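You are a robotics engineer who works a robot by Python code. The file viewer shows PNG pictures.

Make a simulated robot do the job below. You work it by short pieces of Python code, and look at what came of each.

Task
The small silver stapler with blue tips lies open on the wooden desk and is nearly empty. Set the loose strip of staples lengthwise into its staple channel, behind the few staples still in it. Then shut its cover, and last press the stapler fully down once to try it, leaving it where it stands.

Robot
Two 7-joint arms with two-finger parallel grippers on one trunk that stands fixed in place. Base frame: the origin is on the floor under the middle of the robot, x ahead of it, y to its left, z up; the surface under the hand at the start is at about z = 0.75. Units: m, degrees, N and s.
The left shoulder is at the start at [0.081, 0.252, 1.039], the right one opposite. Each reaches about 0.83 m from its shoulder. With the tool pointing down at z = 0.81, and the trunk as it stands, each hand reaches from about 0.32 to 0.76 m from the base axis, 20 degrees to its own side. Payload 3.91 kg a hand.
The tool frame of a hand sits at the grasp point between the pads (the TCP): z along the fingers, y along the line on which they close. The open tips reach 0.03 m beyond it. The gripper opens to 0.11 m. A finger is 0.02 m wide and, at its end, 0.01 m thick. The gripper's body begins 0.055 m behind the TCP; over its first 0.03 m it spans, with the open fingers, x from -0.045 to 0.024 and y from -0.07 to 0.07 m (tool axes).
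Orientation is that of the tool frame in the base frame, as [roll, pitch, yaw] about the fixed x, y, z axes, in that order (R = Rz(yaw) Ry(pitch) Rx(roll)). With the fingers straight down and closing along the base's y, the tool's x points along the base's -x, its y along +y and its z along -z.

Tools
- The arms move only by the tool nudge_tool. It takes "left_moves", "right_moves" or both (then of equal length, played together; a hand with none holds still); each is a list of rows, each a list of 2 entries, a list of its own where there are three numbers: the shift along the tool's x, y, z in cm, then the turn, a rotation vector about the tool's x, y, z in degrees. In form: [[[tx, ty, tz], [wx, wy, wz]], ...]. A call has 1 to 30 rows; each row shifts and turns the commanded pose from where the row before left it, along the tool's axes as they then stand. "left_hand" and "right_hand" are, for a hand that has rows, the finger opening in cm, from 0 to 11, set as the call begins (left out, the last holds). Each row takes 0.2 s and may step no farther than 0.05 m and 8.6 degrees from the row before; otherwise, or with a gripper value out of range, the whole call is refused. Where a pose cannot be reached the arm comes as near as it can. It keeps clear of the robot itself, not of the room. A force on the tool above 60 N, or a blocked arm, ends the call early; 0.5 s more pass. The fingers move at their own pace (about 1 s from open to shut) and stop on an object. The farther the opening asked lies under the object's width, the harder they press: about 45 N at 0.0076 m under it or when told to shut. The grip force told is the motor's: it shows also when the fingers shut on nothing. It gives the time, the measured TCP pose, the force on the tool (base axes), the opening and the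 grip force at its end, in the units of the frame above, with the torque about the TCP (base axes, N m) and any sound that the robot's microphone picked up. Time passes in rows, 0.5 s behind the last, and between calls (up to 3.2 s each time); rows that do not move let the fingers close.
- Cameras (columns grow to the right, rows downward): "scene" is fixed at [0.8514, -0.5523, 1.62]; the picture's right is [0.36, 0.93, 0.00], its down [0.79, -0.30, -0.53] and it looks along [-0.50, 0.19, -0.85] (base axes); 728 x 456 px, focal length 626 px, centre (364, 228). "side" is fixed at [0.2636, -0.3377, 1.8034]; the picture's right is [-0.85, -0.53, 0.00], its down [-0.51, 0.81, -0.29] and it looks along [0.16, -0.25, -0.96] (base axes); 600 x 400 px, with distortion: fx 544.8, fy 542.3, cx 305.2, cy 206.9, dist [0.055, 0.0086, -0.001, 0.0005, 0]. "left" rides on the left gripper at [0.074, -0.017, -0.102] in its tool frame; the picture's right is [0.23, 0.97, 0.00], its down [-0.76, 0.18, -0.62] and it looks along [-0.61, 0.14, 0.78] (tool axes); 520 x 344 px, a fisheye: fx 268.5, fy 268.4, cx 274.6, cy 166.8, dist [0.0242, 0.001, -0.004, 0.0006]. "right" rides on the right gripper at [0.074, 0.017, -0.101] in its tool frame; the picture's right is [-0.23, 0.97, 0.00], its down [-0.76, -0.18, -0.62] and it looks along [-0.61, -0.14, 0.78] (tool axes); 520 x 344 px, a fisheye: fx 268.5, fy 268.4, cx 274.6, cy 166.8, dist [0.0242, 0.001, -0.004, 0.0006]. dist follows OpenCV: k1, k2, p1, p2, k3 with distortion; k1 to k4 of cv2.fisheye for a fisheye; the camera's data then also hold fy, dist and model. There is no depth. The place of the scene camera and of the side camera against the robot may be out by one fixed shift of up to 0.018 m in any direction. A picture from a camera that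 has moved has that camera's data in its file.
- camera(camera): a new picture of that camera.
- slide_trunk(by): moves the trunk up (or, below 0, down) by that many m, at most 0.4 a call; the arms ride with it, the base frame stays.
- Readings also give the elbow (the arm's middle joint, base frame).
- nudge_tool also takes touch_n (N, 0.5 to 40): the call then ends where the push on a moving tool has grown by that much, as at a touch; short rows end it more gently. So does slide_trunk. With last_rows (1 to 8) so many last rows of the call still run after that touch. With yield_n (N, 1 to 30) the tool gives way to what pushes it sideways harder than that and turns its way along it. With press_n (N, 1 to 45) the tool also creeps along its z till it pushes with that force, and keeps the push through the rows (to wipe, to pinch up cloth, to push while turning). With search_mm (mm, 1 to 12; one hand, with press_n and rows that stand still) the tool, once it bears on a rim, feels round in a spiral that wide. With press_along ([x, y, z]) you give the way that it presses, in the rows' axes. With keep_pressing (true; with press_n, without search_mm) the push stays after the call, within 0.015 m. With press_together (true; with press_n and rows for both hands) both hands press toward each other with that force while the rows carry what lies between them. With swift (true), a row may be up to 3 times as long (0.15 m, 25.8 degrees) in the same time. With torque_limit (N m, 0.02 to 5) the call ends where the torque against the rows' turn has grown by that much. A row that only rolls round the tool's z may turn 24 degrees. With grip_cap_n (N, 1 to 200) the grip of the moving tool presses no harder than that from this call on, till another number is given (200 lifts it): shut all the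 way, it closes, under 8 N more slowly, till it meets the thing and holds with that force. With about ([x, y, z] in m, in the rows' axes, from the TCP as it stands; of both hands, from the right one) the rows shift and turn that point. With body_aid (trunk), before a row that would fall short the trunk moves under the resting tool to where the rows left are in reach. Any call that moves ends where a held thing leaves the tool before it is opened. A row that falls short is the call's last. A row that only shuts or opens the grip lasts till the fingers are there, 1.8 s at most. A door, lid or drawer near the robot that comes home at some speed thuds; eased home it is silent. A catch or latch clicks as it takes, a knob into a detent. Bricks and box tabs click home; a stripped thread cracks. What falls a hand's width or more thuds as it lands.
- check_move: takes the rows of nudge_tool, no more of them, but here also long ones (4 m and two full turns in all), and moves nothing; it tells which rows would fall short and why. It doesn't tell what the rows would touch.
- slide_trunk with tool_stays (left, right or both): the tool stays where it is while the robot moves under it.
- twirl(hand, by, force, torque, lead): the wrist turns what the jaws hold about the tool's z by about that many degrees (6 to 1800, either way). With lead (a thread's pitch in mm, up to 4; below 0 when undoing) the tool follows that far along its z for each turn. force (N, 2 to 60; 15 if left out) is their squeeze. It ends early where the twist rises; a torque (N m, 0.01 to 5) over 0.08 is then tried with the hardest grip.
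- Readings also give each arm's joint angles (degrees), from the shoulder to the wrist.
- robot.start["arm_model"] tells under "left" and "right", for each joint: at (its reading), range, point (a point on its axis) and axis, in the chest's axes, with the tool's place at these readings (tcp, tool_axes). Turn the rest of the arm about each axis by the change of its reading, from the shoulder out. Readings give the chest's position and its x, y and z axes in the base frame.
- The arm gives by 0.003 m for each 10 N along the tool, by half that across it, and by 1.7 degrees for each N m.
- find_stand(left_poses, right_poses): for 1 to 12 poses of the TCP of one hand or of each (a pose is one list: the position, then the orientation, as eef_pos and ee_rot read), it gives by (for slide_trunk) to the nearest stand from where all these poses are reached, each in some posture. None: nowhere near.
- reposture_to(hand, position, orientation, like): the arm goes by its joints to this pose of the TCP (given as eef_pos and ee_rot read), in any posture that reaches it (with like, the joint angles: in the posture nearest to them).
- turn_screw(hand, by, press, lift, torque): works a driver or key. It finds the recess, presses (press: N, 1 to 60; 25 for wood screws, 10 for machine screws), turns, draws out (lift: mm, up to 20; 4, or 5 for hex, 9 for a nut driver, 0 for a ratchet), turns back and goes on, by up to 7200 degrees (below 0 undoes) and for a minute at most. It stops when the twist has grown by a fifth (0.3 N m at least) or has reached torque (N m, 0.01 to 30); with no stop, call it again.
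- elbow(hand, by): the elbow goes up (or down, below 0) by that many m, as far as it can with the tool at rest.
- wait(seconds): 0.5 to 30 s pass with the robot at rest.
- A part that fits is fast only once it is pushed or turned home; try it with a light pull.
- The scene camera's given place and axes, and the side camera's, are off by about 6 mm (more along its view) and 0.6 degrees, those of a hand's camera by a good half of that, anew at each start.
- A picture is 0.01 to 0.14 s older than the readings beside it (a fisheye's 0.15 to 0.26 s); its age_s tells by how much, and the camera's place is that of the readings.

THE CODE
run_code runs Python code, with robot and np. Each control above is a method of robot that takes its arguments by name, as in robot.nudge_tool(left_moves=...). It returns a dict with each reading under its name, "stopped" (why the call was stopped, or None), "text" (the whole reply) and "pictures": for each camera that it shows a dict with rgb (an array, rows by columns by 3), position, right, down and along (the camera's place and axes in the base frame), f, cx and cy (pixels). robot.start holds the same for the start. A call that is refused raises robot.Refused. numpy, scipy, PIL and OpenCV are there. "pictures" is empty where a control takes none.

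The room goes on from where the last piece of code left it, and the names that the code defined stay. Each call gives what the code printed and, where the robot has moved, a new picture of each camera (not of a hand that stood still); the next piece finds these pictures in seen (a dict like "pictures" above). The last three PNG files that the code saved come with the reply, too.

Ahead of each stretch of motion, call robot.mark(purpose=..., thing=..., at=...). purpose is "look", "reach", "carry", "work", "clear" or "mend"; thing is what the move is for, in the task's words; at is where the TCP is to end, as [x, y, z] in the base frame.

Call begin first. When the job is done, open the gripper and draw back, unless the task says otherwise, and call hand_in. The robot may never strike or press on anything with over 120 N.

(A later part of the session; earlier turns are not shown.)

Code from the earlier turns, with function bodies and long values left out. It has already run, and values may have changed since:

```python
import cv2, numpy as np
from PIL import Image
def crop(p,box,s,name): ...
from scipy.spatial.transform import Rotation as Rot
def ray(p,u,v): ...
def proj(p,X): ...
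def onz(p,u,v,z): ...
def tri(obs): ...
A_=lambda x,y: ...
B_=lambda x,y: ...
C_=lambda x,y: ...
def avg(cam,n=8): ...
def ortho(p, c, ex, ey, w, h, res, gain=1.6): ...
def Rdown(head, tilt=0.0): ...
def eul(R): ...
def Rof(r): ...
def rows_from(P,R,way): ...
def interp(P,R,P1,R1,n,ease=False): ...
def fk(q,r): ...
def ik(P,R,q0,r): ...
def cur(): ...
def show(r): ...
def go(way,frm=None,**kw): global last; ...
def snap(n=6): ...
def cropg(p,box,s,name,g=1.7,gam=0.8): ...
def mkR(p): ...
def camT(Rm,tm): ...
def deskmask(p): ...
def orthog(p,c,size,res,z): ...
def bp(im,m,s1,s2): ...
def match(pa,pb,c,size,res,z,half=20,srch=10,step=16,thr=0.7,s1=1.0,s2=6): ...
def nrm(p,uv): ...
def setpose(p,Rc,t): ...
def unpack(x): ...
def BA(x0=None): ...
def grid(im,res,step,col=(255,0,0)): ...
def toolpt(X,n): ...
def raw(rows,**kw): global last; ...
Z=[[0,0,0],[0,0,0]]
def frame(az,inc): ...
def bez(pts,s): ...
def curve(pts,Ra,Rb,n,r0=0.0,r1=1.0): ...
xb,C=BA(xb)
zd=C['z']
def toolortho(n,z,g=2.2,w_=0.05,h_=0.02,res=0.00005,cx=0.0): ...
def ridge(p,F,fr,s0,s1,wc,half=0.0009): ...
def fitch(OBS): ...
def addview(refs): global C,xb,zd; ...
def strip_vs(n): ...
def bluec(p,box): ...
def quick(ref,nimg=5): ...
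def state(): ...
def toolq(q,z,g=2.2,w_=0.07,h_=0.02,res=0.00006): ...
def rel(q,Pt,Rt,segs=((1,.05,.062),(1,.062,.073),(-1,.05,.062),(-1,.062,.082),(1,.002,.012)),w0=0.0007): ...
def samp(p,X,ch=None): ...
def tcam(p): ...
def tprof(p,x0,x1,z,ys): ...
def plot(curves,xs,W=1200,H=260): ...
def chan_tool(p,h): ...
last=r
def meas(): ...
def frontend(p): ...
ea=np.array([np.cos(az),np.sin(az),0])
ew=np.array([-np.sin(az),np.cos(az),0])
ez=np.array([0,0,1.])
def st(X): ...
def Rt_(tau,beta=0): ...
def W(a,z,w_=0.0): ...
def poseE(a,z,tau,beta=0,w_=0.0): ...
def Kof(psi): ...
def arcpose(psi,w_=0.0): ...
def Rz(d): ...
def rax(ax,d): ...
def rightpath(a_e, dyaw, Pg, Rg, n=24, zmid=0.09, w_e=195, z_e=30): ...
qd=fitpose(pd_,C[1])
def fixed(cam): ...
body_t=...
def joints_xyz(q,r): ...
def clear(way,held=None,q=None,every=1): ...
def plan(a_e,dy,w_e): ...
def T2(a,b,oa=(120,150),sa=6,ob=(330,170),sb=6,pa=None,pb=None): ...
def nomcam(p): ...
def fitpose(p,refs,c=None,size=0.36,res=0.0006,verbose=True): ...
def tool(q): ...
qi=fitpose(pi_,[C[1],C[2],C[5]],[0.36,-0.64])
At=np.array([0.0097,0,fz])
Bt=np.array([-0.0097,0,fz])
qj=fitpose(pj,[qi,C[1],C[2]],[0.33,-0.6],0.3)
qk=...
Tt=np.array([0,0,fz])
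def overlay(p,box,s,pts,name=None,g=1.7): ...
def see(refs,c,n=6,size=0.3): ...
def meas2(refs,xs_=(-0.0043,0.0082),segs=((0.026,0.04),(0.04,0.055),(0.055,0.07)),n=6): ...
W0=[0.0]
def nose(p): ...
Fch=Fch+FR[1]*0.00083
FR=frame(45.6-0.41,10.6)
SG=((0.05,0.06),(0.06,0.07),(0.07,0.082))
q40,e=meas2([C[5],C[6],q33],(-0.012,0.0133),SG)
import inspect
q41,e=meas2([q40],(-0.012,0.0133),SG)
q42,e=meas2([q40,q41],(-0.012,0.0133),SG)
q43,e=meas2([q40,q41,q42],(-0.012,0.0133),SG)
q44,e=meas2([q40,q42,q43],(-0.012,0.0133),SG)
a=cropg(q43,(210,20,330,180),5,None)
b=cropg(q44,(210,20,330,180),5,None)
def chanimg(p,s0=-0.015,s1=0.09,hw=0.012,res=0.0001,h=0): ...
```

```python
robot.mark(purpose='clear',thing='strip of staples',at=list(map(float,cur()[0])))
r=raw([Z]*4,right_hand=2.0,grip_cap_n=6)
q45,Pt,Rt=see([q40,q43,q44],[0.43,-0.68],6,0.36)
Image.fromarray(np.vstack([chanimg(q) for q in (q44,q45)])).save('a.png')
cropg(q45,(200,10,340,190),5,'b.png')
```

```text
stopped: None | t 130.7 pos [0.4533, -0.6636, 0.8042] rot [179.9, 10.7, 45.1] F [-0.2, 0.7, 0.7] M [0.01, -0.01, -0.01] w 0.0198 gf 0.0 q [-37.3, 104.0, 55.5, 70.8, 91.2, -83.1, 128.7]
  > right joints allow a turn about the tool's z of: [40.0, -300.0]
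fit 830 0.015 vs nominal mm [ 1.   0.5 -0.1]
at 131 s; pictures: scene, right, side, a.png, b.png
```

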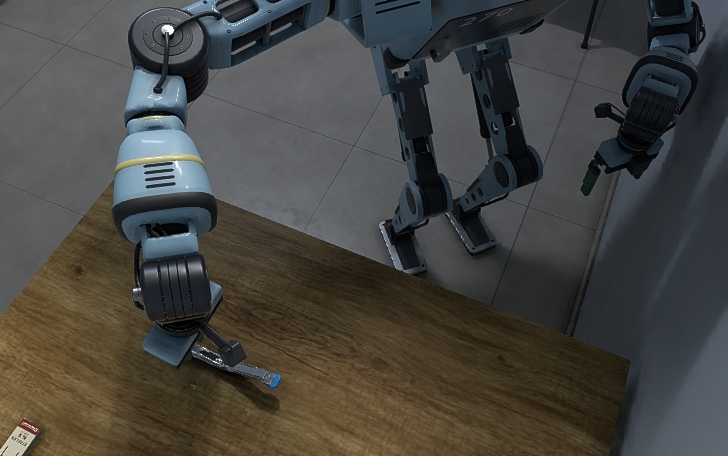

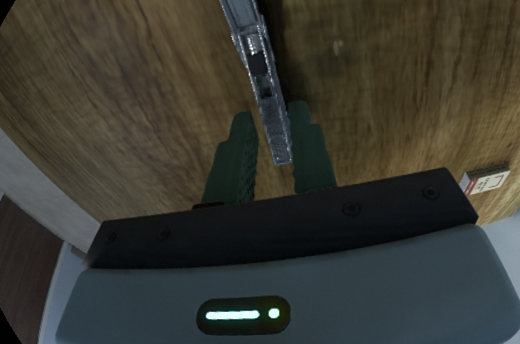

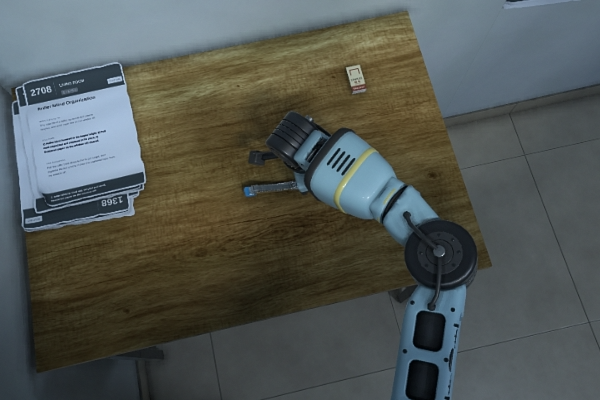

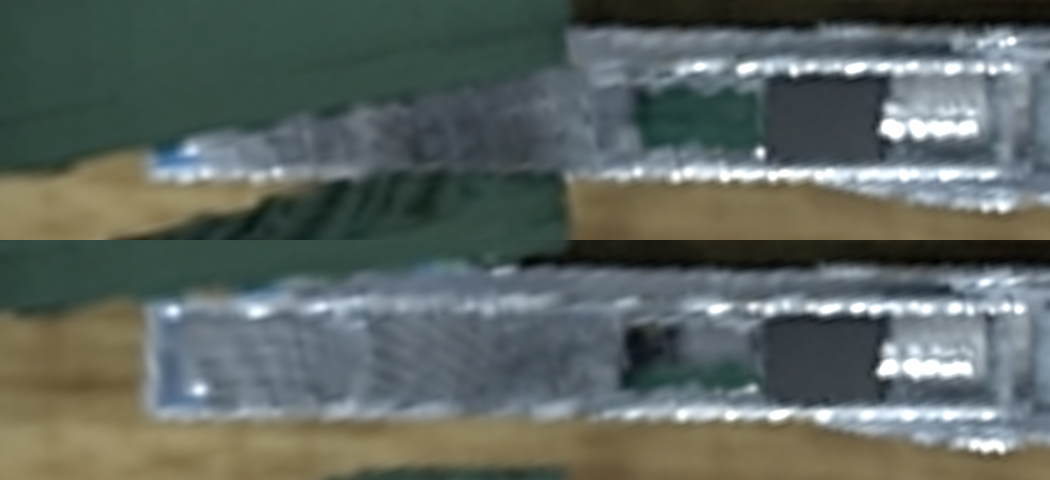

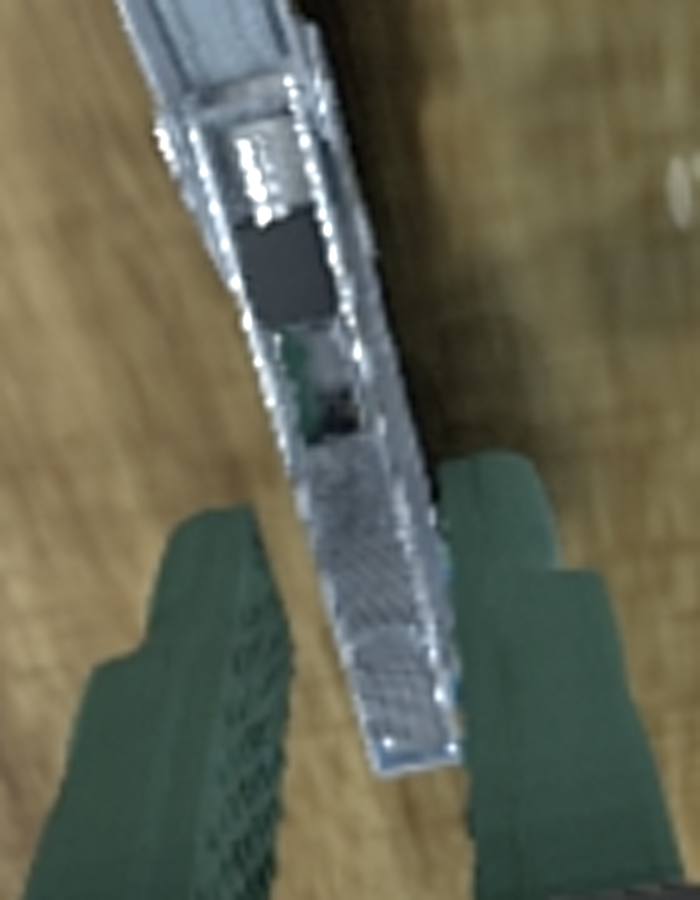

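```python
print([k for k in C.keys()])
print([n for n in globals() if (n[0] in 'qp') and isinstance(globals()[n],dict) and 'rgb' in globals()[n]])
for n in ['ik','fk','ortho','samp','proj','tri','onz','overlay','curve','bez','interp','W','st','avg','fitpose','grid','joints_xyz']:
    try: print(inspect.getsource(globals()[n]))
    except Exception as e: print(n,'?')
print(body_t.shape, body_t.min(0), body_t.max(0), Tt,At,Bt)
print(robot.start['arm_model']['right'])
```

```text
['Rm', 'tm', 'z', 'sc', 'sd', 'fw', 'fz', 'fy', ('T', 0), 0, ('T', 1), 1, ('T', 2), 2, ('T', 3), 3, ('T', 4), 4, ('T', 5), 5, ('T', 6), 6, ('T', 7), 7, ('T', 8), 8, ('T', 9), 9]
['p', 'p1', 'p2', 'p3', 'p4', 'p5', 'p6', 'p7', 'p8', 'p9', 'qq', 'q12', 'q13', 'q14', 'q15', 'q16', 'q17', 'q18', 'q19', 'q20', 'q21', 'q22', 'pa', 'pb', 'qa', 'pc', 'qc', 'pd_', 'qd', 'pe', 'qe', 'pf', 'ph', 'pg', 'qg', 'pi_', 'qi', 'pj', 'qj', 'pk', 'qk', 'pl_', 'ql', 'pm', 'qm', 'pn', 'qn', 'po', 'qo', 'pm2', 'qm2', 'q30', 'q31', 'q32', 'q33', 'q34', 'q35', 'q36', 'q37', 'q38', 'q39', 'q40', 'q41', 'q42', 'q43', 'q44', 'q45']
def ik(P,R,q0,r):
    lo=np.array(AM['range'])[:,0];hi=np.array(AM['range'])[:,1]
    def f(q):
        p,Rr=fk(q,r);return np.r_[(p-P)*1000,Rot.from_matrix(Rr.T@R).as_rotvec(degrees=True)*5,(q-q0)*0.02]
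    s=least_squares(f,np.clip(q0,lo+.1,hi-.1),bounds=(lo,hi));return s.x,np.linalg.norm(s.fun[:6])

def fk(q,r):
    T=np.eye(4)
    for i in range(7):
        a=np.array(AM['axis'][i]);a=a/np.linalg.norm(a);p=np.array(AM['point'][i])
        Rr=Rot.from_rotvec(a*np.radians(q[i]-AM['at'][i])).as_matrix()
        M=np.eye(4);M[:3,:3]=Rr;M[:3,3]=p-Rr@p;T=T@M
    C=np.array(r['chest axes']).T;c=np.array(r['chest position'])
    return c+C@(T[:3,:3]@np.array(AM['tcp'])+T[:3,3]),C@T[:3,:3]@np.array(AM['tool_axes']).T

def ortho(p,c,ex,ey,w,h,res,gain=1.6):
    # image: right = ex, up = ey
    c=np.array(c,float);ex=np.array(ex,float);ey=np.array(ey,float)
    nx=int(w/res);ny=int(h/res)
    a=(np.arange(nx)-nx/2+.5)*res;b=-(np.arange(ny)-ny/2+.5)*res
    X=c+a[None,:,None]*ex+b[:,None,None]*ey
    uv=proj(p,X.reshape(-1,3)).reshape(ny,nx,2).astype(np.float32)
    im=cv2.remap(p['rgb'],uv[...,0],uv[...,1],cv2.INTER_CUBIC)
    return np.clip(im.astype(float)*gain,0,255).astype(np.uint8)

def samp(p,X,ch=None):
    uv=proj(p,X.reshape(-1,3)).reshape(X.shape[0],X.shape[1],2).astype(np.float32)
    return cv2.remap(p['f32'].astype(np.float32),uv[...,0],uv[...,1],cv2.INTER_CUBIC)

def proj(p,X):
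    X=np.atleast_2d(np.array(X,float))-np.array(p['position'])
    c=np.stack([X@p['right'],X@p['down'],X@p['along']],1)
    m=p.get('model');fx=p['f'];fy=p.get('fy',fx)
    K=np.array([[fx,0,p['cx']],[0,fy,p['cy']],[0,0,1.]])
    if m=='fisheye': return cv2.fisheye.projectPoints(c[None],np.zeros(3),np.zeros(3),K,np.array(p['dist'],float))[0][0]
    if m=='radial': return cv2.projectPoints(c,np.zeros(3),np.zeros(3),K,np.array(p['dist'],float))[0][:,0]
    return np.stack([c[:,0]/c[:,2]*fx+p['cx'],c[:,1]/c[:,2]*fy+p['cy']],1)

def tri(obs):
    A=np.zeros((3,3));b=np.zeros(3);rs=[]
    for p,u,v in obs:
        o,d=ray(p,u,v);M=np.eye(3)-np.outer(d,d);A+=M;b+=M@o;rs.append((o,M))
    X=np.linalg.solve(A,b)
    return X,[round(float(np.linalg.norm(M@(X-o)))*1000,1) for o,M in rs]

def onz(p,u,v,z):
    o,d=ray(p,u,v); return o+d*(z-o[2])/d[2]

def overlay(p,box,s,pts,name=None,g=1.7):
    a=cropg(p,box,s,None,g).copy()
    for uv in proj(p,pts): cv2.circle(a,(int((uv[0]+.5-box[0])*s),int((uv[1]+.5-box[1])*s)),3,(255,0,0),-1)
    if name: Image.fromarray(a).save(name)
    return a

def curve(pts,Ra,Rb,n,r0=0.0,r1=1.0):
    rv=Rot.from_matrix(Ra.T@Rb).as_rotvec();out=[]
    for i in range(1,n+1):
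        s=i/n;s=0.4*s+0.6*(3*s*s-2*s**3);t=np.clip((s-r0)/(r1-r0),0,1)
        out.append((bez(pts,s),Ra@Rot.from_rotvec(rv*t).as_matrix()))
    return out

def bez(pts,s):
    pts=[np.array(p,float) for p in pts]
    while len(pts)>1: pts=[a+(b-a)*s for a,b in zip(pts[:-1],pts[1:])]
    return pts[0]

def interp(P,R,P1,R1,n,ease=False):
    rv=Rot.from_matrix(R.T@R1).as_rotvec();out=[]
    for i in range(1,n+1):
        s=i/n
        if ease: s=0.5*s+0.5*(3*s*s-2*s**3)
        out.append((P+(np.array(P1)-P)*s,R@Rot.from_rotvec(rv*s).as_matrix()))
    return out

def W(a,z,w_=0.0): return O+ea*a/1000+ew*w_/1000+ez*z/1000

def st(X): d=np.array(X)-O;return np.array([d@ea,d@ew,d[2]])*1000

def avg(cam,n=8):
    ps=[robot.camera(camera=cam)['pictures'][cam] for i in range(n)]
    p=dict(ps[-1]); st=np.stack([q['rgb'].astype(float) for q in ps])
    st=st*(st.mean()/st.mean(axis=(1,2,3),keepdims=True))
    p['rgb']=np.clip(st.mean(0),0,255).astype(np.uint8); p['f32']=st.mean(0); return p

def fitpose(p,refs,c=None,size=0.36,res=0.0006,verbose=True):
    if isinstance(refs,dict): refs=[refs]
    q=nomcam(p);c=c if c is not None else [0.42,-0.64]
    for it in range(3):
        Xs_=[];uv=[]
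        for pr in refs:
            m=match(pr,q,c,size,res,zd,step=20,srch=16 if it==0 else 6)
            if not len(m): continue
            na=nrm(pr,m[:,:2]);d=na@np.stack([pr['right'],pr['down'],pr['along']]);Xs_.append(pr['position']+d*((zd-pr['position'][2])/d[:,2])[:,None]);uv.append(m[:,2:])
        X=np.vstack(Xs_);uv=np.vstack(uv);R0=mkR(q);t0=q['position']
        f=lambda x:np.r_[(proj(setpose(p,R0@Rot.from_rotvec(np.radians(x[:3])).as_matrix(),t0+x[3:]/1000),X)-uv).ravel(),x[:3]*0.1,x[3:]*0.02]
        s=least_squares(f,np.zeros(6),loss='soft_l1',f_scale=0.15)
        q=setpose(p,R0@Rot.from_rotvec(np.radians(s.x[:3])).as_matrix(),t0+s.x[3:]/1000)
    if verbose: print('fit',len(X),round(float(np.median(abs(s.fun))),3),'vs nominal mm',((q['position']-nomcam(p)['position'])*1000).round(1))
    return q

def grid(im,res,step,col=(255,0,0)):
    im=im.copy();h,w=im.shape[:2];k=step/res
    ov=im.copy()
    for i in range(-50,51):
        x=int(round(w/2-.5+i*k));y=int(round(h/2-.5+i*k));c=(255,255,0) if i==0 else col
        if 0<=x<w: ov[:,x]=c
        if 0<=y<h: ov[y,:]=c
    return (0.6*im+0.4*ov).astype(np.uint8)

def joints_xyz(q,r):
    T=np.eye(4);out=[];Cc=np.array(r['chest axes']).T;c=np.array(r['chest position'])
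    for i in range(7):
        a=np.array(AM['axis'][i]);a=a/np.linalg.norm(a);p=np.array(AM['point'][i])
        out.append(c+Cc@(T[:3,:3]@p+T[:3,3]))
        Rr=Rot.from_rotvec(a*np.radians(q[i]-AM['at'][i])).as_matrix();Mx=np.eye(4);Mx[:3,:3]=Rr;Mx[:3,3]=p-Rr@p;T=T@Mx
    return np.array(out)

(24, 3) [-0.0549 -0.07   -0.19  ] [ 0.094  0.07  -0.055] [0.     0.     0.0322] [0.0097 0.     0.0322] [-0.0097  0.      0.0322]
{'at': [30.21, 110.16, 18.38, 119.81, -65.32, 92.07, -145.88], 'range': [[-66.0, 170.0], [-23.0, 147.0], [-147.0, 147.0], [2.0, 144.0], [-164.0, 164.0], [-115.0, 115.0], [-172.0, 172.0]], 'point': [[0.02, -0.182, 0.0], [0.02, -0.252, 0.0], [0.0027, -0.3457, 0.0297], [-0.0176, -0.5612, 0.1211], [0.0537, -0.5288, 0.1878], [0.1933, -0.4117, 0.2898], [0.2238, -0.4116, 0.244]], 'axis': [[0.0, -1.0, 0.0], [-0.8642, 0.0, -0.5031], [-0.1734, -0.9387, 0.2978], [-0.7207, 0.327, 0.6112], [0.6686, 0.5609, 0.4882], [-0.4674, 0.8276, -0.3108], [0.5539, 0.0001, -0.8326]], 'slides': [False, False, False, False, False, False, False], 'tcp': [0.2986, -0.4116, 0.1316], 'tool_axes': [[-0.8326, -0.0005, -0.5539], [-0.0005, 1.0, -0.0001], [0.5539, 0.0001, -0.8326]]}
at 131 s; pictures: none, as the robot has not moved
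```

```python
names=['q12','q13','q14','q15','q16','q17','q18','q19','q20','q21','q22','qa','qc','qd','qe','qg','qi','qj','qk','ql','qm','qn','qo','q30','q31','q32','q33','q34','q35','q36','q37','q38','q39','q40']
ims=[C[i] for i in range(10)]+[globals()[n] for n in names];nm=['C%d'%i for i in range(10)]+names
tiles=[]
for p_,n in zip(ims,nm):
    a=np.clip((p_['rgb']/255.*1.6)**0.8*255,0,255).astype(np.uint8);a=cv2.resize(a,(312,206),interpolation=cv2.INTER_AREA)
    cv2.putText(a,n,(4,200),0,0.6,(255,255,0),2);tiles.append(a)
while len(tiles)%25: tiles.append(np.zeros_like(tiles[0]))
for k in range(2):
    Image.fromarray(np.vstack([np.hstack(tiles[k*25+i*5:k*25+i*5+5]) for i in range(5)])).save('ab'[k]+'.png')
```

```text
at 131 s; pictures: a.png, b.png
```

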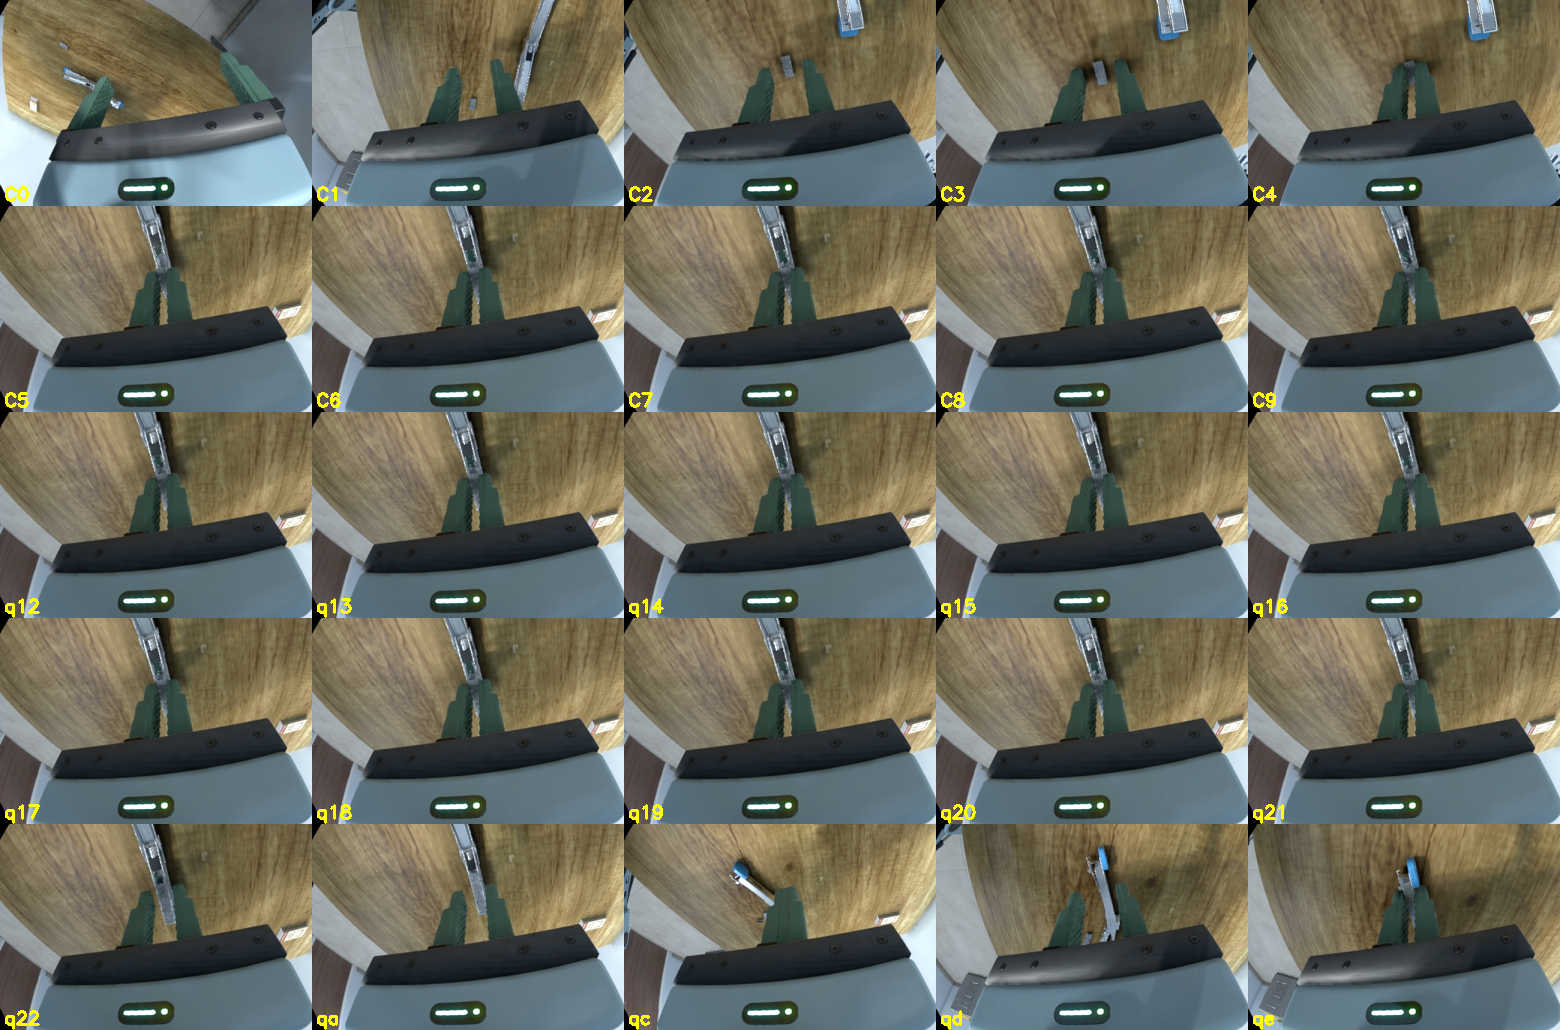

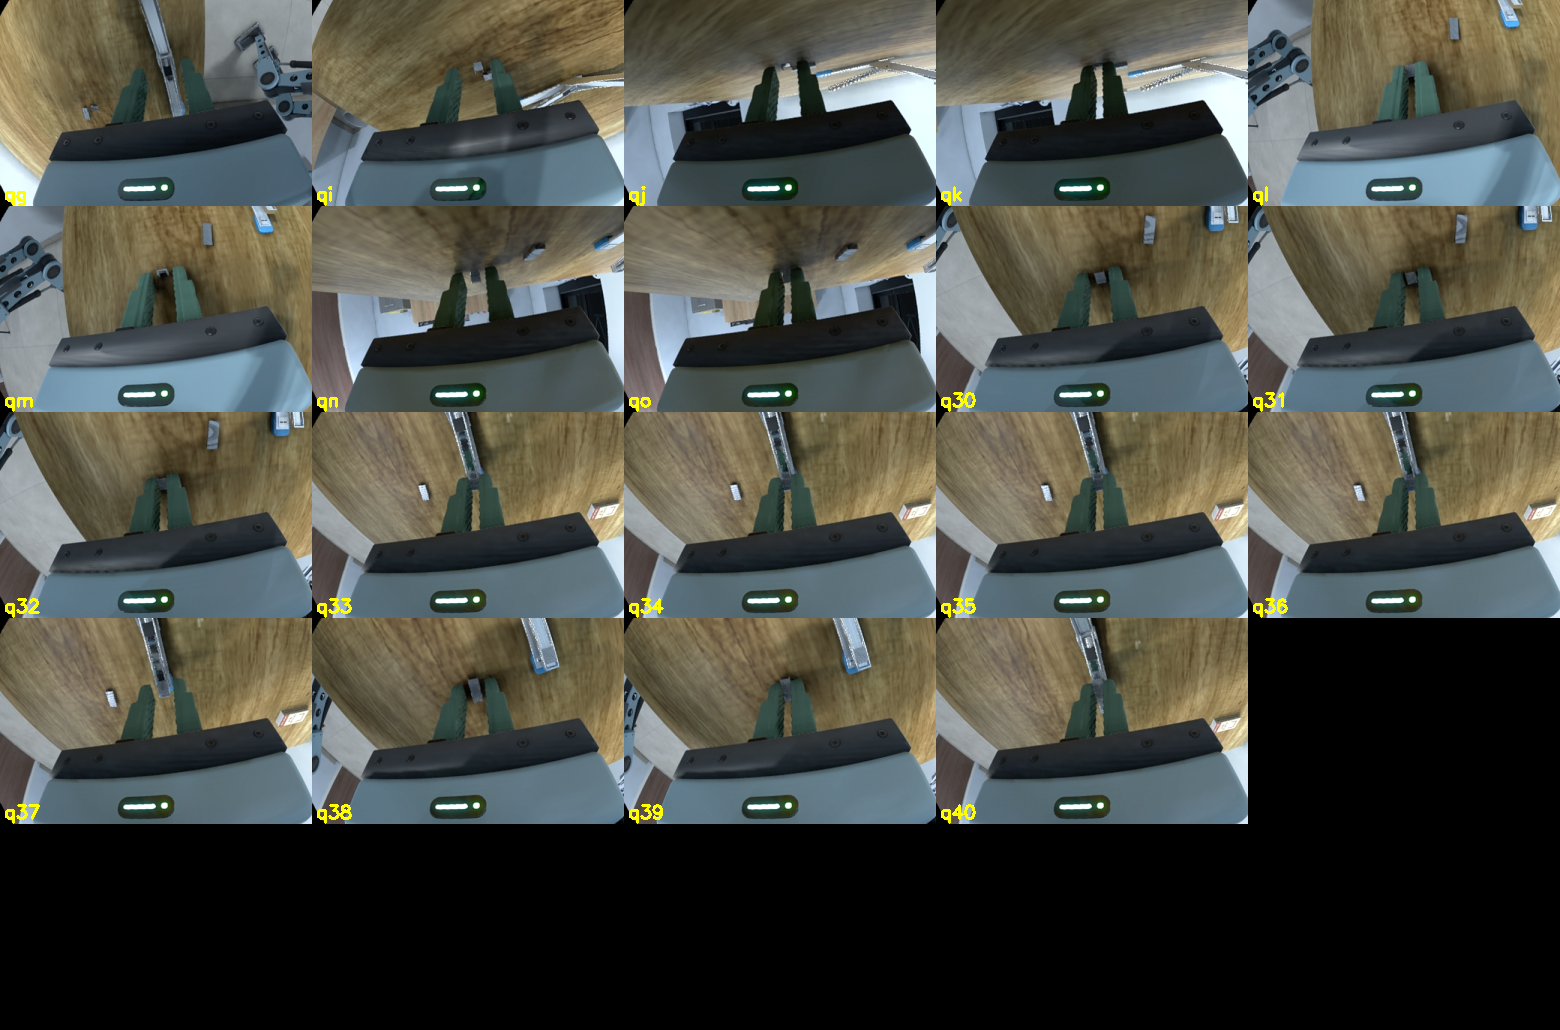

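```python
cropg(qd,(210,20,330,200),6,'a.png')
cropg(qj,(310,70,480,160),7,'b.png')
cropg(qi,(330,90,520,190),6,'c.png')
```

```text
at 131 s; pictures: a.png, b.png, c.png
```

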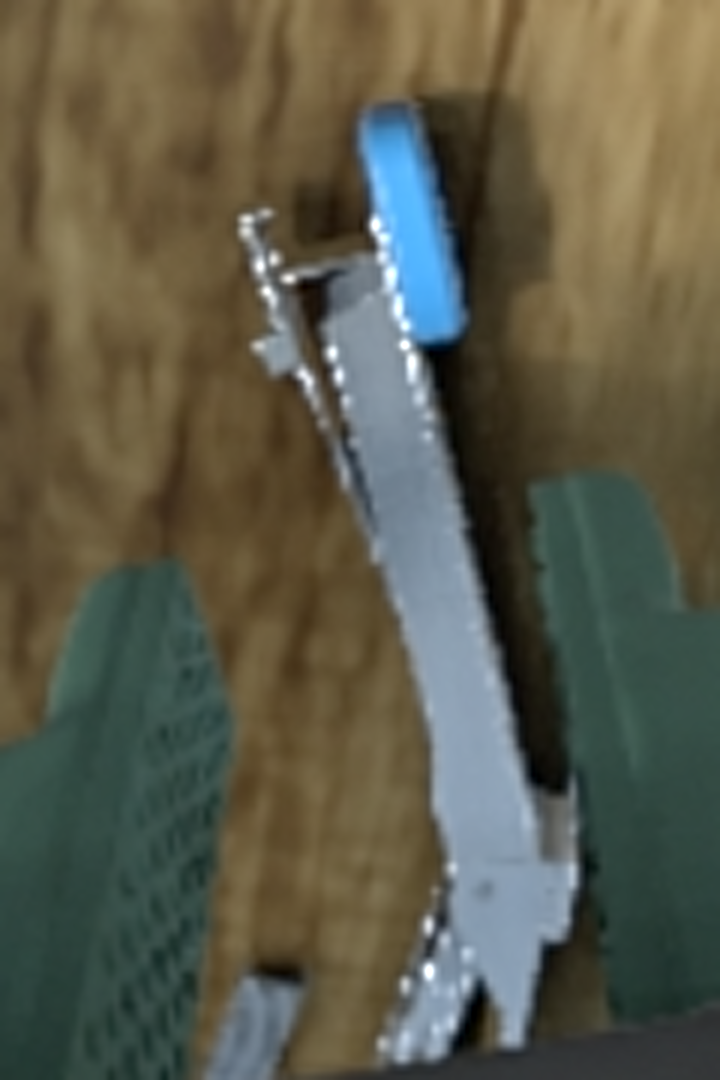

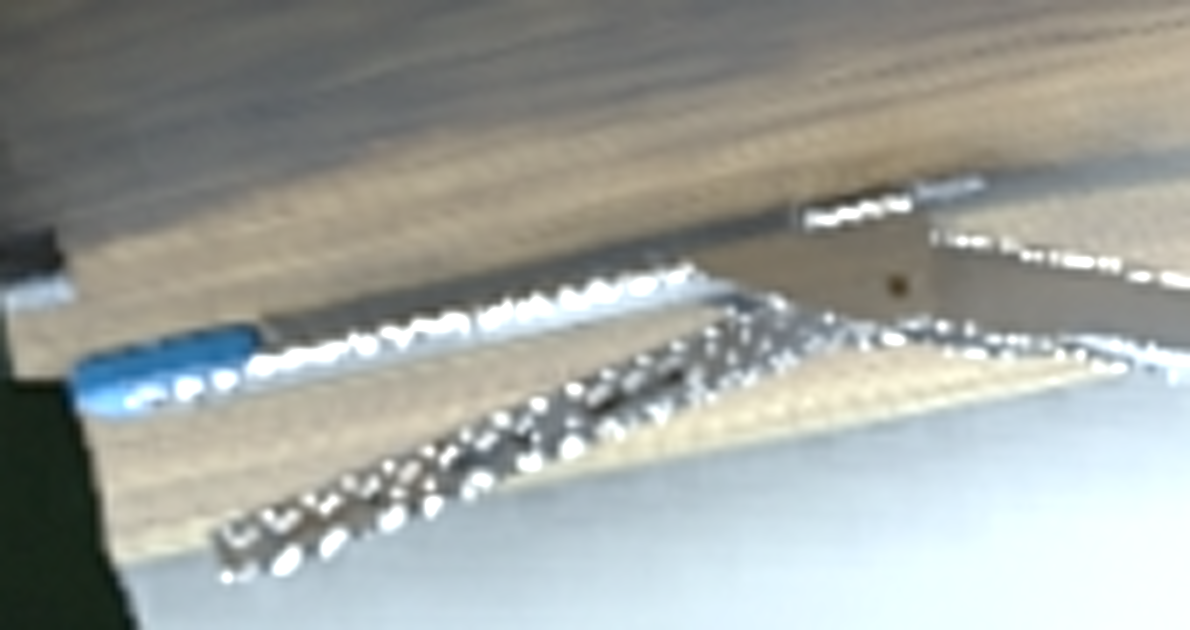

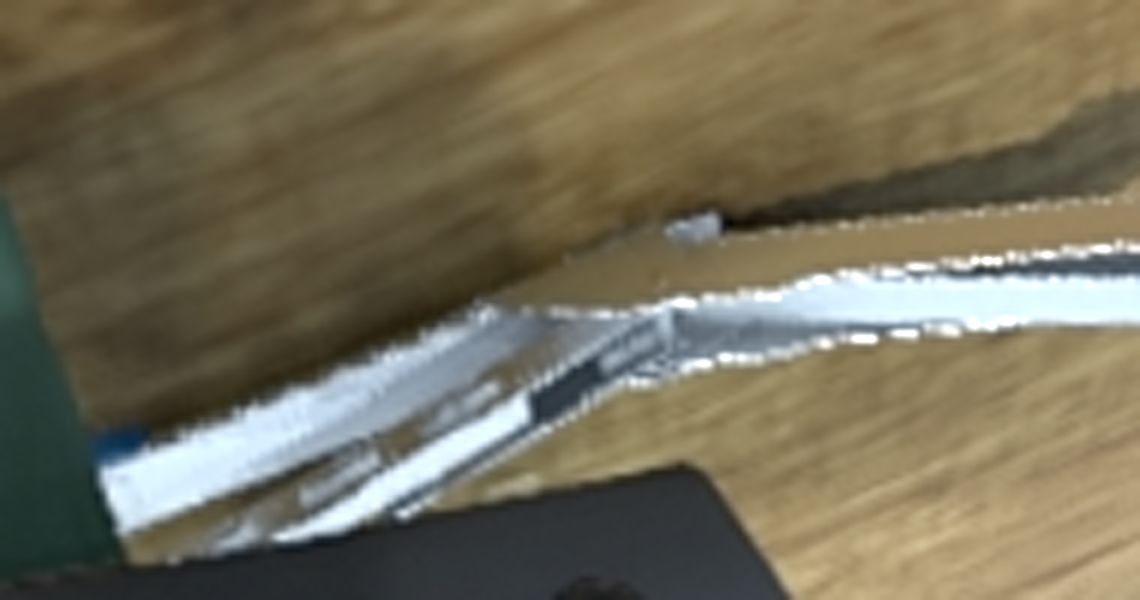

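```python
# stapler frame refreshed from channel frame
u_=-np.array(FR[0]) if np.array(FR[0])@ea<0 else np.array(FR[0])
EA=np.array([u_[0],u_[1],0]);EA/=np.linalg.norm(EA);EW=np.cross(ez,EA)
print(EA,EW,ew,np.degrees(np.arctan2(EA[1],EA[0])),st(Fch),FR, W0)
PIN=W(-3.5,12,-0.5)
def dirv(ang): return EA*np.cos(np.radians(ang))+ez*np.sin(np.radians(ang))
def Rphi(phi,camback=True,beta=0):
    z=-dirv(phi);x=dirv(phi-90) if camback else dirv(phi+90)
    R=np.stack([x,np.cross(z,x),z],1)
    return R@Rot.from_rotvec([np.radians(beta),0,0]).as_matrix()
def cpt(psi,r,off): return PIN+dirv(psi)*r/1000+dirv(psi+90)*off/1000   # off>0: inner side
def gpose(psi,delta,r,off=-3,camback=True,beta=0,tip=0.0322):
    R=Rphi(psi+delta,camback,beta);return cpt(psi,r,off)-R[:,2]*tip,R
q0=np.array(last['right_joint angles'])
for camback,qs in [(True,q0),(True,np.array([-16,115,16,70,-70,70,-53.])),(False,np.array([-36,104,55,71,91,-84,-51.])),(False,np.array([-16,115,16,70,-70,70,127.]))]:
    print('camback',camback,qs)
    for rng in (range(80,25,-10),range(90,175,10)):
        q=qs.copy()
        for phi in rng:
            P,R=gpose(phi-25,25,45,camback=camback);q,e=ik(P,R,q,last)
            b=np.array([st(x) for x in P+body_t@R.T])
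            print(phi,q.round(),round(e,1),'minz',round(b[:,2].min()),'elbow',st(joints_xyz(q,last)[3]).round(),'wrist',st(joints_xyz(q,last)[5]).round())
```

```text
[0.7048 0.7094 0.    ] [-0.7094  0.7048  0.    ] [-0.6972  0.7169  0.    ] 45.190000000000005 [-86.8915  -1.6638  28.8359] (array([ 0.6927,  0.6973, -0.184 ]), array([-0.7094,  0.7048,  0.    ]), array([0.1296, 0.1305, 0.9829])) [0.0]
camback True [-37.3 104.   55.5  70.8  91.2 -83.1 128.7]
80 [-38. 113.  57.  69.  95. -85. 135.] 0.0 minz 129 elbow [-127.  236.  324.] wrist [ 63.   1. 266.]
70 [-40. 120.  55.  66.  93. -89. 138.] 0.0 minz 115 elbow [-90. 227. 326.] wrist [107.   1. 250.]
60 [-44. 127.  52.  61.  91. -93. 139.] 0.0 minz 87 elbow [-49. 222. 322.] wrist [146.   2. 228.]
50 [-48. 134.  50.  54.  89. -97. 139.] 0.0 minz 55 elbow [ -8. 221. 308.] wrist [181.   3. 198.]
40 [ -53.  141.   47.   46.   88. -100.  138.] 0.0 minz 22 elbow [ 34. 225. 285.] wrist [211.   3. 164.]
30 [ -64.  147.   58.   32.   74. -108.  132.] 0.1 minz -11 elbow [ 67. 238. 236.] wrist [234.   4. 124.]
90 [-37. 107.  59.  71.  99. -81. 130.] 0.0 minz 139 elbow [-160.  248.  318.] wrist [ 18.  -0. 274.]
100 [-36. 101.  61.  71. 105. -77. 125.] 0.0 minz 133 elbow [-187.  261.  309.] wrist [-27.  -1. 274.]
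110 [-37.  97.  63.  70. 113. -73. 117.] 0.0 minz 123 elbow [-209.  273.  300.] wrist [-72.  -2. 265.]
120 [-39.  93.  63.  68. 123. -70. 108.] 0.0 minz 110 elbow [-224.  283.  292.] wrist [-115.   -3.  250.]
130 [-41.  91.  61.  64. 137. -68.  97.] 0.0 minz 94 elbow [-232.  290.  287.] wrist [-155.   -3.  227.]
140 [-46.  92.  59.  58. 154. -69.  84.] 0.0 minz 76 elbow [-233.  290.  283.] wrist [-190.   -4.  197.]
150 [ 35.  73.   5.  51. 134. -82.  88.] 0.1 minz 55 elbow [-228.  302.  200.] wrist [-219.   -4.  162.]
160 [ 43.  68.   4.  40. 135. -89.  82.] 0.0 minz 33 elbow [-208.  297.  176.] wrist [-242.   -5.  122.]
170 [  59.   63.   -0.   21.  133. -101.   74.] 0.0 minz 11 elbow [-168.  277.  167.] wrist [-257.   -5.   79.]
camback True [-16. 115.  16.  70. -70.  70. -53.]
80 [-20. 123.  21.  69. -64.  71. -49.] 0.0 minz 129 elbow [-96. 239. 381.] wrist [ 63.   1. 266.]
70 [-26. 130.  20.  66. -65.  74. -46.] 0.0 minz 115 elbow [-51. 233. 381.] wrist [106.   1. 251.]
60 [-32. 137.  19.  61. -66.  79. -44.] 0.0 minz 87 elbow [ -7. 229. 370.] wrist [146.   2. 228.]
50 [-39. 144.  18.  55. -66.  84. -43.] 0.0 minz 55 elbow [ 34. 230. 347.] wrist [181.   3. 199.]
40 [-48. 147.  25.  46. -74.  93. -43.] 0.0 minz 22 elbow [ 59. 231. 306.] wrist [211.   3. 164.]
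30 [ -64.  147.   58.   32. -106.  107.  -47.] 0.1 minz -11 elbow [ 67. 238. 237.] wrist [234.   4. 124.]
90 [-15. 116.  22.  71. -63.  69. -54.] 0.0 minz 139 elbow [-137.  248.  371.] wrist [ 18.  -0. 274.]
100 [-12. 108.  24.  71. -61.  68. -59.] 0.0 minz 133 elbow [-174.  259.  352.] wrist [-28.  -1. 274.]
110 [ -9. 101.  26.  70. -58.  68. -66.] 0.0 minz 123 elbow [-202.  271.  329.] wrist [-73.  -2. 265.]
120 [ -9.  96.  29.  68. -51.  67. -74.] 0.0 minz 110 elbow [-221.  282.  307.] wrist [-116.   -2.  250.]
130 [-11.  92.  29.  64. -40.  67. -84.] 0.0 minz 94 elbow [-231.  289.  293.] wrist [-155.   -3.  226.]
140 [-18.  93.  28.  58. -22.  69. -97.] 0.0 minz 76 elbow [-231.  288.  289.] wrist [-190.   -4.  197.]
150 [ -33.   96.   29.   51.    2.   74. -112.] 0.0 minz 55 elbow [-217.  278.  287.] wrist [-219.   -4.  162.]
160 [ -56.  102.   35.   40.   27.   85. -123.] 0.0 minz 33 elbow [-191.  263.  267.] wrist [-242.   -5.  122.]
170 [ -66.  114.    1.   32.   76.  104. -131.] 7.2 minz 11 elbow [-145.  245.  239.] wrist [-255.    2.   83.]
camback False [-36. 104.  55.  71.  91. -84. -51.]
80 [-38. 113.  57.  69.  95. -85. -45.] 0.0 minz 125 elbow [-127.  236.  325.] wrist [ 63.   1. 266.]
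70 [-40. 120.  54.  66.  93. -89. -42.] 0.0 minz 108 elbow [-90. 227. 327.] wrist [107.   1. 251.]
60 [-43. 127.  52.  61.  91. -93. -41.] 0.0 minz 88 elbow [-49. 222. 322.] wrist [146.   2. 228.]
50 [-48. 134.  49.  54.  90. -96. -41.] 0.0 minz 66 elbow [ -7. 221. 309.] wrist [181.   3. 198.]
40 [ -53.  141.   47.   46.   88. -100.  -42.] 0.0 minz 42 elbow [ 35. 225. 285.] wrist [211.   3. 164.]
30 [ -64.  147.   58.   32.   74. -108.  -48.] 0.1 minz 18 elbow [ 67. 238. 236.] wrist [234.   4. 124.]
90 [-36. 107.  59.  71.  99. -81. -50.] 0.0 minz 139 elbow [-160.  248.  318.] wrist [ 18.  -0. 274.]
100 [-36. 101.  61.  71. 105. -77. -55.] 0.0 minz 136 elbow [-187.  261.  309.] wrist [-27.  -1. 274.]
110 [-37.  97.  62.  70. 113. -73. -63.] 0.0 minz 130 elbow [-209.  273.  300.] wrist [-73.  -2. 265.]
120 [-38.  93.  62.  68. 123. -70. -72.] 0.0 minz 109 elbow [-224.  283.  292.] wrist [-115.   -2.  250.]
130 [-41.  91.  61.  64. 137. -68. -83.] 0.0 minz 83 elbow [-232.  290.  287.] wrist [-155.   -3.  227.]
140 [-45.  92.  58.  58. 154. -69. -96.] 0.0 minz 55 elbow [-233.  290.  283.] wrist [-190.   -4.  197.]
150 [ 35.  74.   5.  51. 134. -82. -92.] 0.1 minz 26 elbow [-228.  302.  200.] wrist [-219.   -4.  162.]
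160 [ 43.  68.   4.  40. 136. -89. -98.] 0.0 minz -3 elbow [-209.  297.  176.] wrist [-242.   -5.  122.]
170 [  59.   63.   -0.   21.  133. -101. -106.] 0.0 minz -32 elbow [-168.  277.  167.] wrist [-257.   -5.   79.]
camback False [-16. 115.  16.  70. -70.  70. 127.]
80 [-20. 123.  21.  69. -64.  71. 131.] 0.0 minz 125 elbow [-96. 239. 381.] wrist [ 63.   1. 266.]
70 [-26. 130.  20.  66. -65.  74. 134.] 0.0 minz 108 elbow [-51. 233. 381.] wrist [106.   1. 251.]
60 [-32. 137.  19.  61. -66.  79. 136.] 0.0 minz 88 elbow [ -7. 229. 370.] wrist [146.   2. 228.]
50 [-39. 144.  18.  55. -66.  84. 137.] 0.0 minz 66 elbow [ 34. 230. 347.] wrist [181.   3. 199.]
40 [-48. 147.  25.  46. -74.  92. 137.] 0.0 minz 42 elbow [ 59. 231. 306.] wrist [211.   3. 164.]
30 [ -64.  147.   58.   32. -105.  107.  133.] 0.1 minz 18 elbow [ 67. 238. 237.] wrist [234.   4. 124.]
90 [-15. 116.  22.  71. -63.  69. 126.] 0.0 minz 139 elbow [-137.  248.  371.] wrist [ 18.  -0. 274.]
100 [-12. 108.  24.  71. -61.  68. 121.] 0.0 minz 136 elbow [-174.  259.  352.] wrist [-28.  -1. 274.]
110 [ -9. 101.  26.  70. -58.  68. 114.] 0.0 minz 130 elbow [-202.  271.  329.] wrist [-73.  -2. 265.]
120 [ -9.  96.  28.  68. -51.  67. 106.] 0.0 minz 109 elbow [-221.  282.  307.] wrist [-116.   -2.  250.]
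130 [-11.  92.  29.  64. -40.  67.  96.] 0.0 minz 83 elbow [-231.  289.  293.] wrist [-155.   -3.  226.]
140 [-18.  93.  28.  58. -22.  69.  83.] 0.0 minz 55 elbow [-231.  288.  289.] wrist [-190.   -4.  197.]
150 [-33.  96.  29.  51.   2.  74.  68.] 0.0 minz 26 elbow [-217.  278.  287.] wrist [-219.   -4.  162.]
160 [-56. 102.  35.  40.  27.  85.  57.] 0.0 minz -3 elbow [-191.  263.  267.] wrist [-242.   -4.  122.]
170 [-66. 114.   1.  32.  76. 104.  49.] 7.2 minz -32 elbow [-145.  245.  239.] wrist [-255.    2.   83.]
at 131 s; pictures: none, as the robot has not moved
```

```python
def S2(X): d=np.array(X)-PIN;return np.array([d@EA,d@EW,X[2]-zd])*1000
print('Fch',S2(Fch),'cams',S2(qj['position']),S2(qk['position']),S2(qi['position']))
PIN0=PIN.copy()
def side(p,woff,c=(-10,20),wd=0.24,ht=0.07,res=0.0002):
    cc=PIN+EA*c[0]/1000+EW*woff/1000;cc[2]=zd+c[1]/1000
    return grid(ortho(p,cc,EA,ez,wd,ht,res),res,0.01)
Image.fromarray(np.vstack([side(qj,9),side(qk,9),side(qi,9)])).save('a.png')
sc_=fixed('scene');sd_=fixed('side')
pts=[cpt(20,r,o)+EW*w/1000 for r,o in [(98,-8),(74,-8),(45,1.4),(0,0)] for w in (-10,10)]
b=proj(sc_,[PIN])[0].astype(int);a1=overlay(sc_,(b[0]-30,b[1]-30,b[0]+90,b[1]+50),8,pts)
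b=proj(sd_,[PIN])[0].astype(int);a2=overlay(sd_,(b[0]-80,b[1]-30,b[0]+40,b[1]+30),8,pts)
Image.fromarray(np.vstack([a1,a2])).save('b.png')
```

```text
Fch [-83.3991   0.2772  28.8359] cams [-36.4385 223.3547  40.1171] [-36.3998 223.4894  40.2305] [-48.9703 187.5183 143.4051]
at 131 s; pictures: a.png, b.png
```

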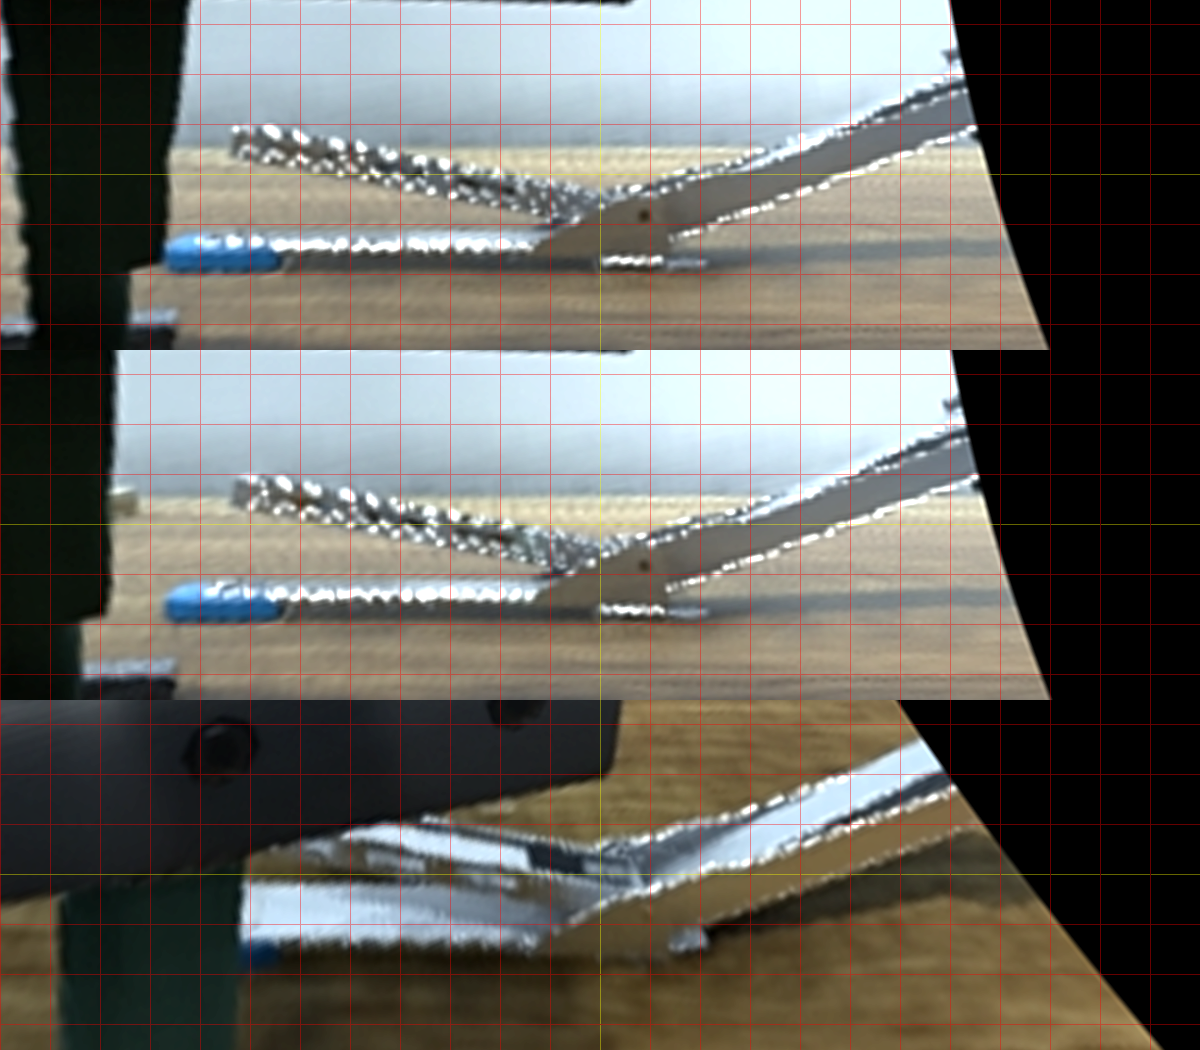

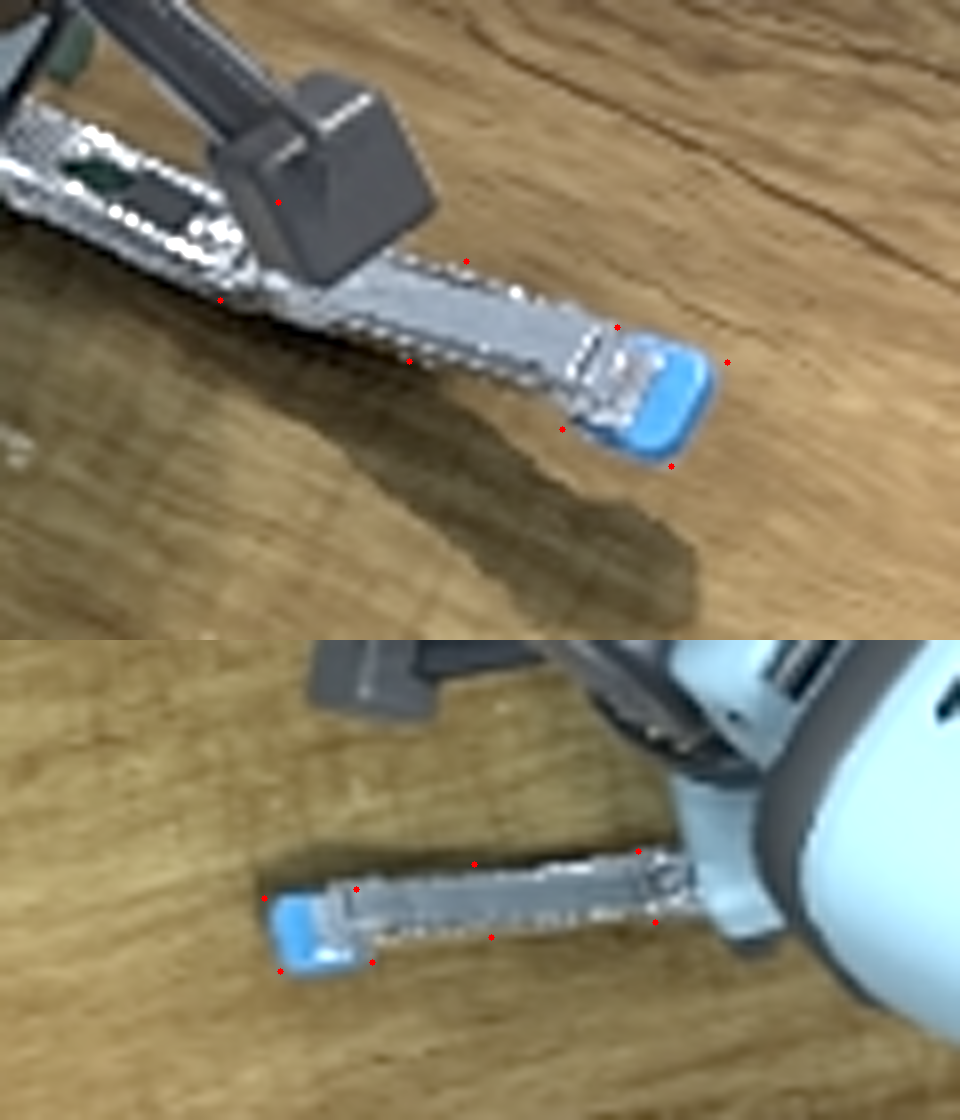

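```python
PIN=PIN0-EA*0.0008+EW*0.0003;PIN[2]=zd+0.0115
# gauge offset between desk-registered pose and readings
Pt,Rt=tool(q45);P0,R0=cur();print('registered - reading',((Pt-P0)*1000).round(1),Rot.from_matrix(R0.T@Rt).as_rotvec(degrees=True).round(2))
for qq_ in (q40,q41,q42,q43,q44): print(((tool(qq_)[0]-tool(nomcam(qq_))[0])*1000).round(1)) if False else None
PSI0=19.5;DEL=28.5;RG=36;OFF=-4
Pg,Rg=gpose(PSI0,DEL,RG,OFF)
tip0=P0+R0@Tt;tipg=Pg+Rg@Tt
def tipcurve(pts,Ra,Rb,n,**k): return [(p_-R_@Tt,R_) for p_,R_ in curve(pts,Ra,Rb,n,**k)]
wayA=tipcurve([tip0,tip0-R0[:,2]*0.03,tipg-Rg[:,2]*0.04,tipg],R0,Rg,10,r0=0.1,r1=0.9)
for p_,R_ in wayA:
    b=np.array([S2(x) for x in p_+body_t@R_.T]);print(S2(p_+R_@Tt).round(1),'minz body',b[:,2].min().round(),'cam',S2(p_+R_@C['tm']).round())
for end in (120,125,130,135):
    arc=[gpose(ps,DEL,RG,OFF) for ps in np.linspace(PSI0,end,17)[1:]]
    r=robot.check_move(right_moves=rows_from(P0,R0,wayA+arc));print(end,r['text'])
```

```text
registered - reading [ 0.2  0.7 -2.1] [0.03 0.12 0.07]
[-49.1  -0.6  30.7] minz body 112.0 cam [ 48. -18. 152.]
[-43.1  -0.6  36.5] minz body 116.0 cam [ 57. -18. 155.]
[-31.5  -0.5  41.7] minz body 118.0 cam [ 77. -18. 152.]
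[-14.8  -0.4  44.8] minz body 117.0 cam [103. -18. 146.]
[ 4.3 -0.3 45.1] minz body 106.0 cam [130. -18. 135.]
[21.7 -0.2 42.5] minz body 91.0 cam [155. -18. 121.]
[33.9 -0.1 37.4] minz body 74.0 cam [173. -18. 105.]
[39.2 -0.  31. ] minz body 57.0 cam [183. -18.  88.]
[38.6 -0.  24.6] minz body 47.0 cam [184. -18.  78.]
[35.3  0.  19.8] minz body 42.0 cam [181. -18.  73.]
120 right hand would fall short: row 26 (row 26: joint 1, 5 at its end (1 is at the shoulder); short by 0.005 m and 4.0 degrees; another posture of the arm reaches the last pose; with body_aid the robot looks for a place from which the rows are in reach)
125 right hand would fall short: row 26 (row 26: joint 1, 5 at its end (1 is at the shoulder); short by 0.008 m and 6.0 degrees; another posture of the arm reaches the last pose; with body_aid the robot looks for a place from which the rows are in reach)
130 right hand would fall short: row 25, 26 (row 25: joint 1, 5 at its end (1 is at the shoulder); short by 0.008 m and 7.0 degrees; another posture of the arm reaches the last pose; with body_aid the robot looks for a place from which the rows are in reach)
135 right hand would fall short: row 24, 25, 26 (row 24: joint 1, 5 at its end (1 is at the shoulder); short by 0.006 m and 4.0 degrees; another posture of the arm reaches the last pose; with body_aid the robot looks for a place from which the rows are in reach)
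at 131 s; pictures: scene, side
```

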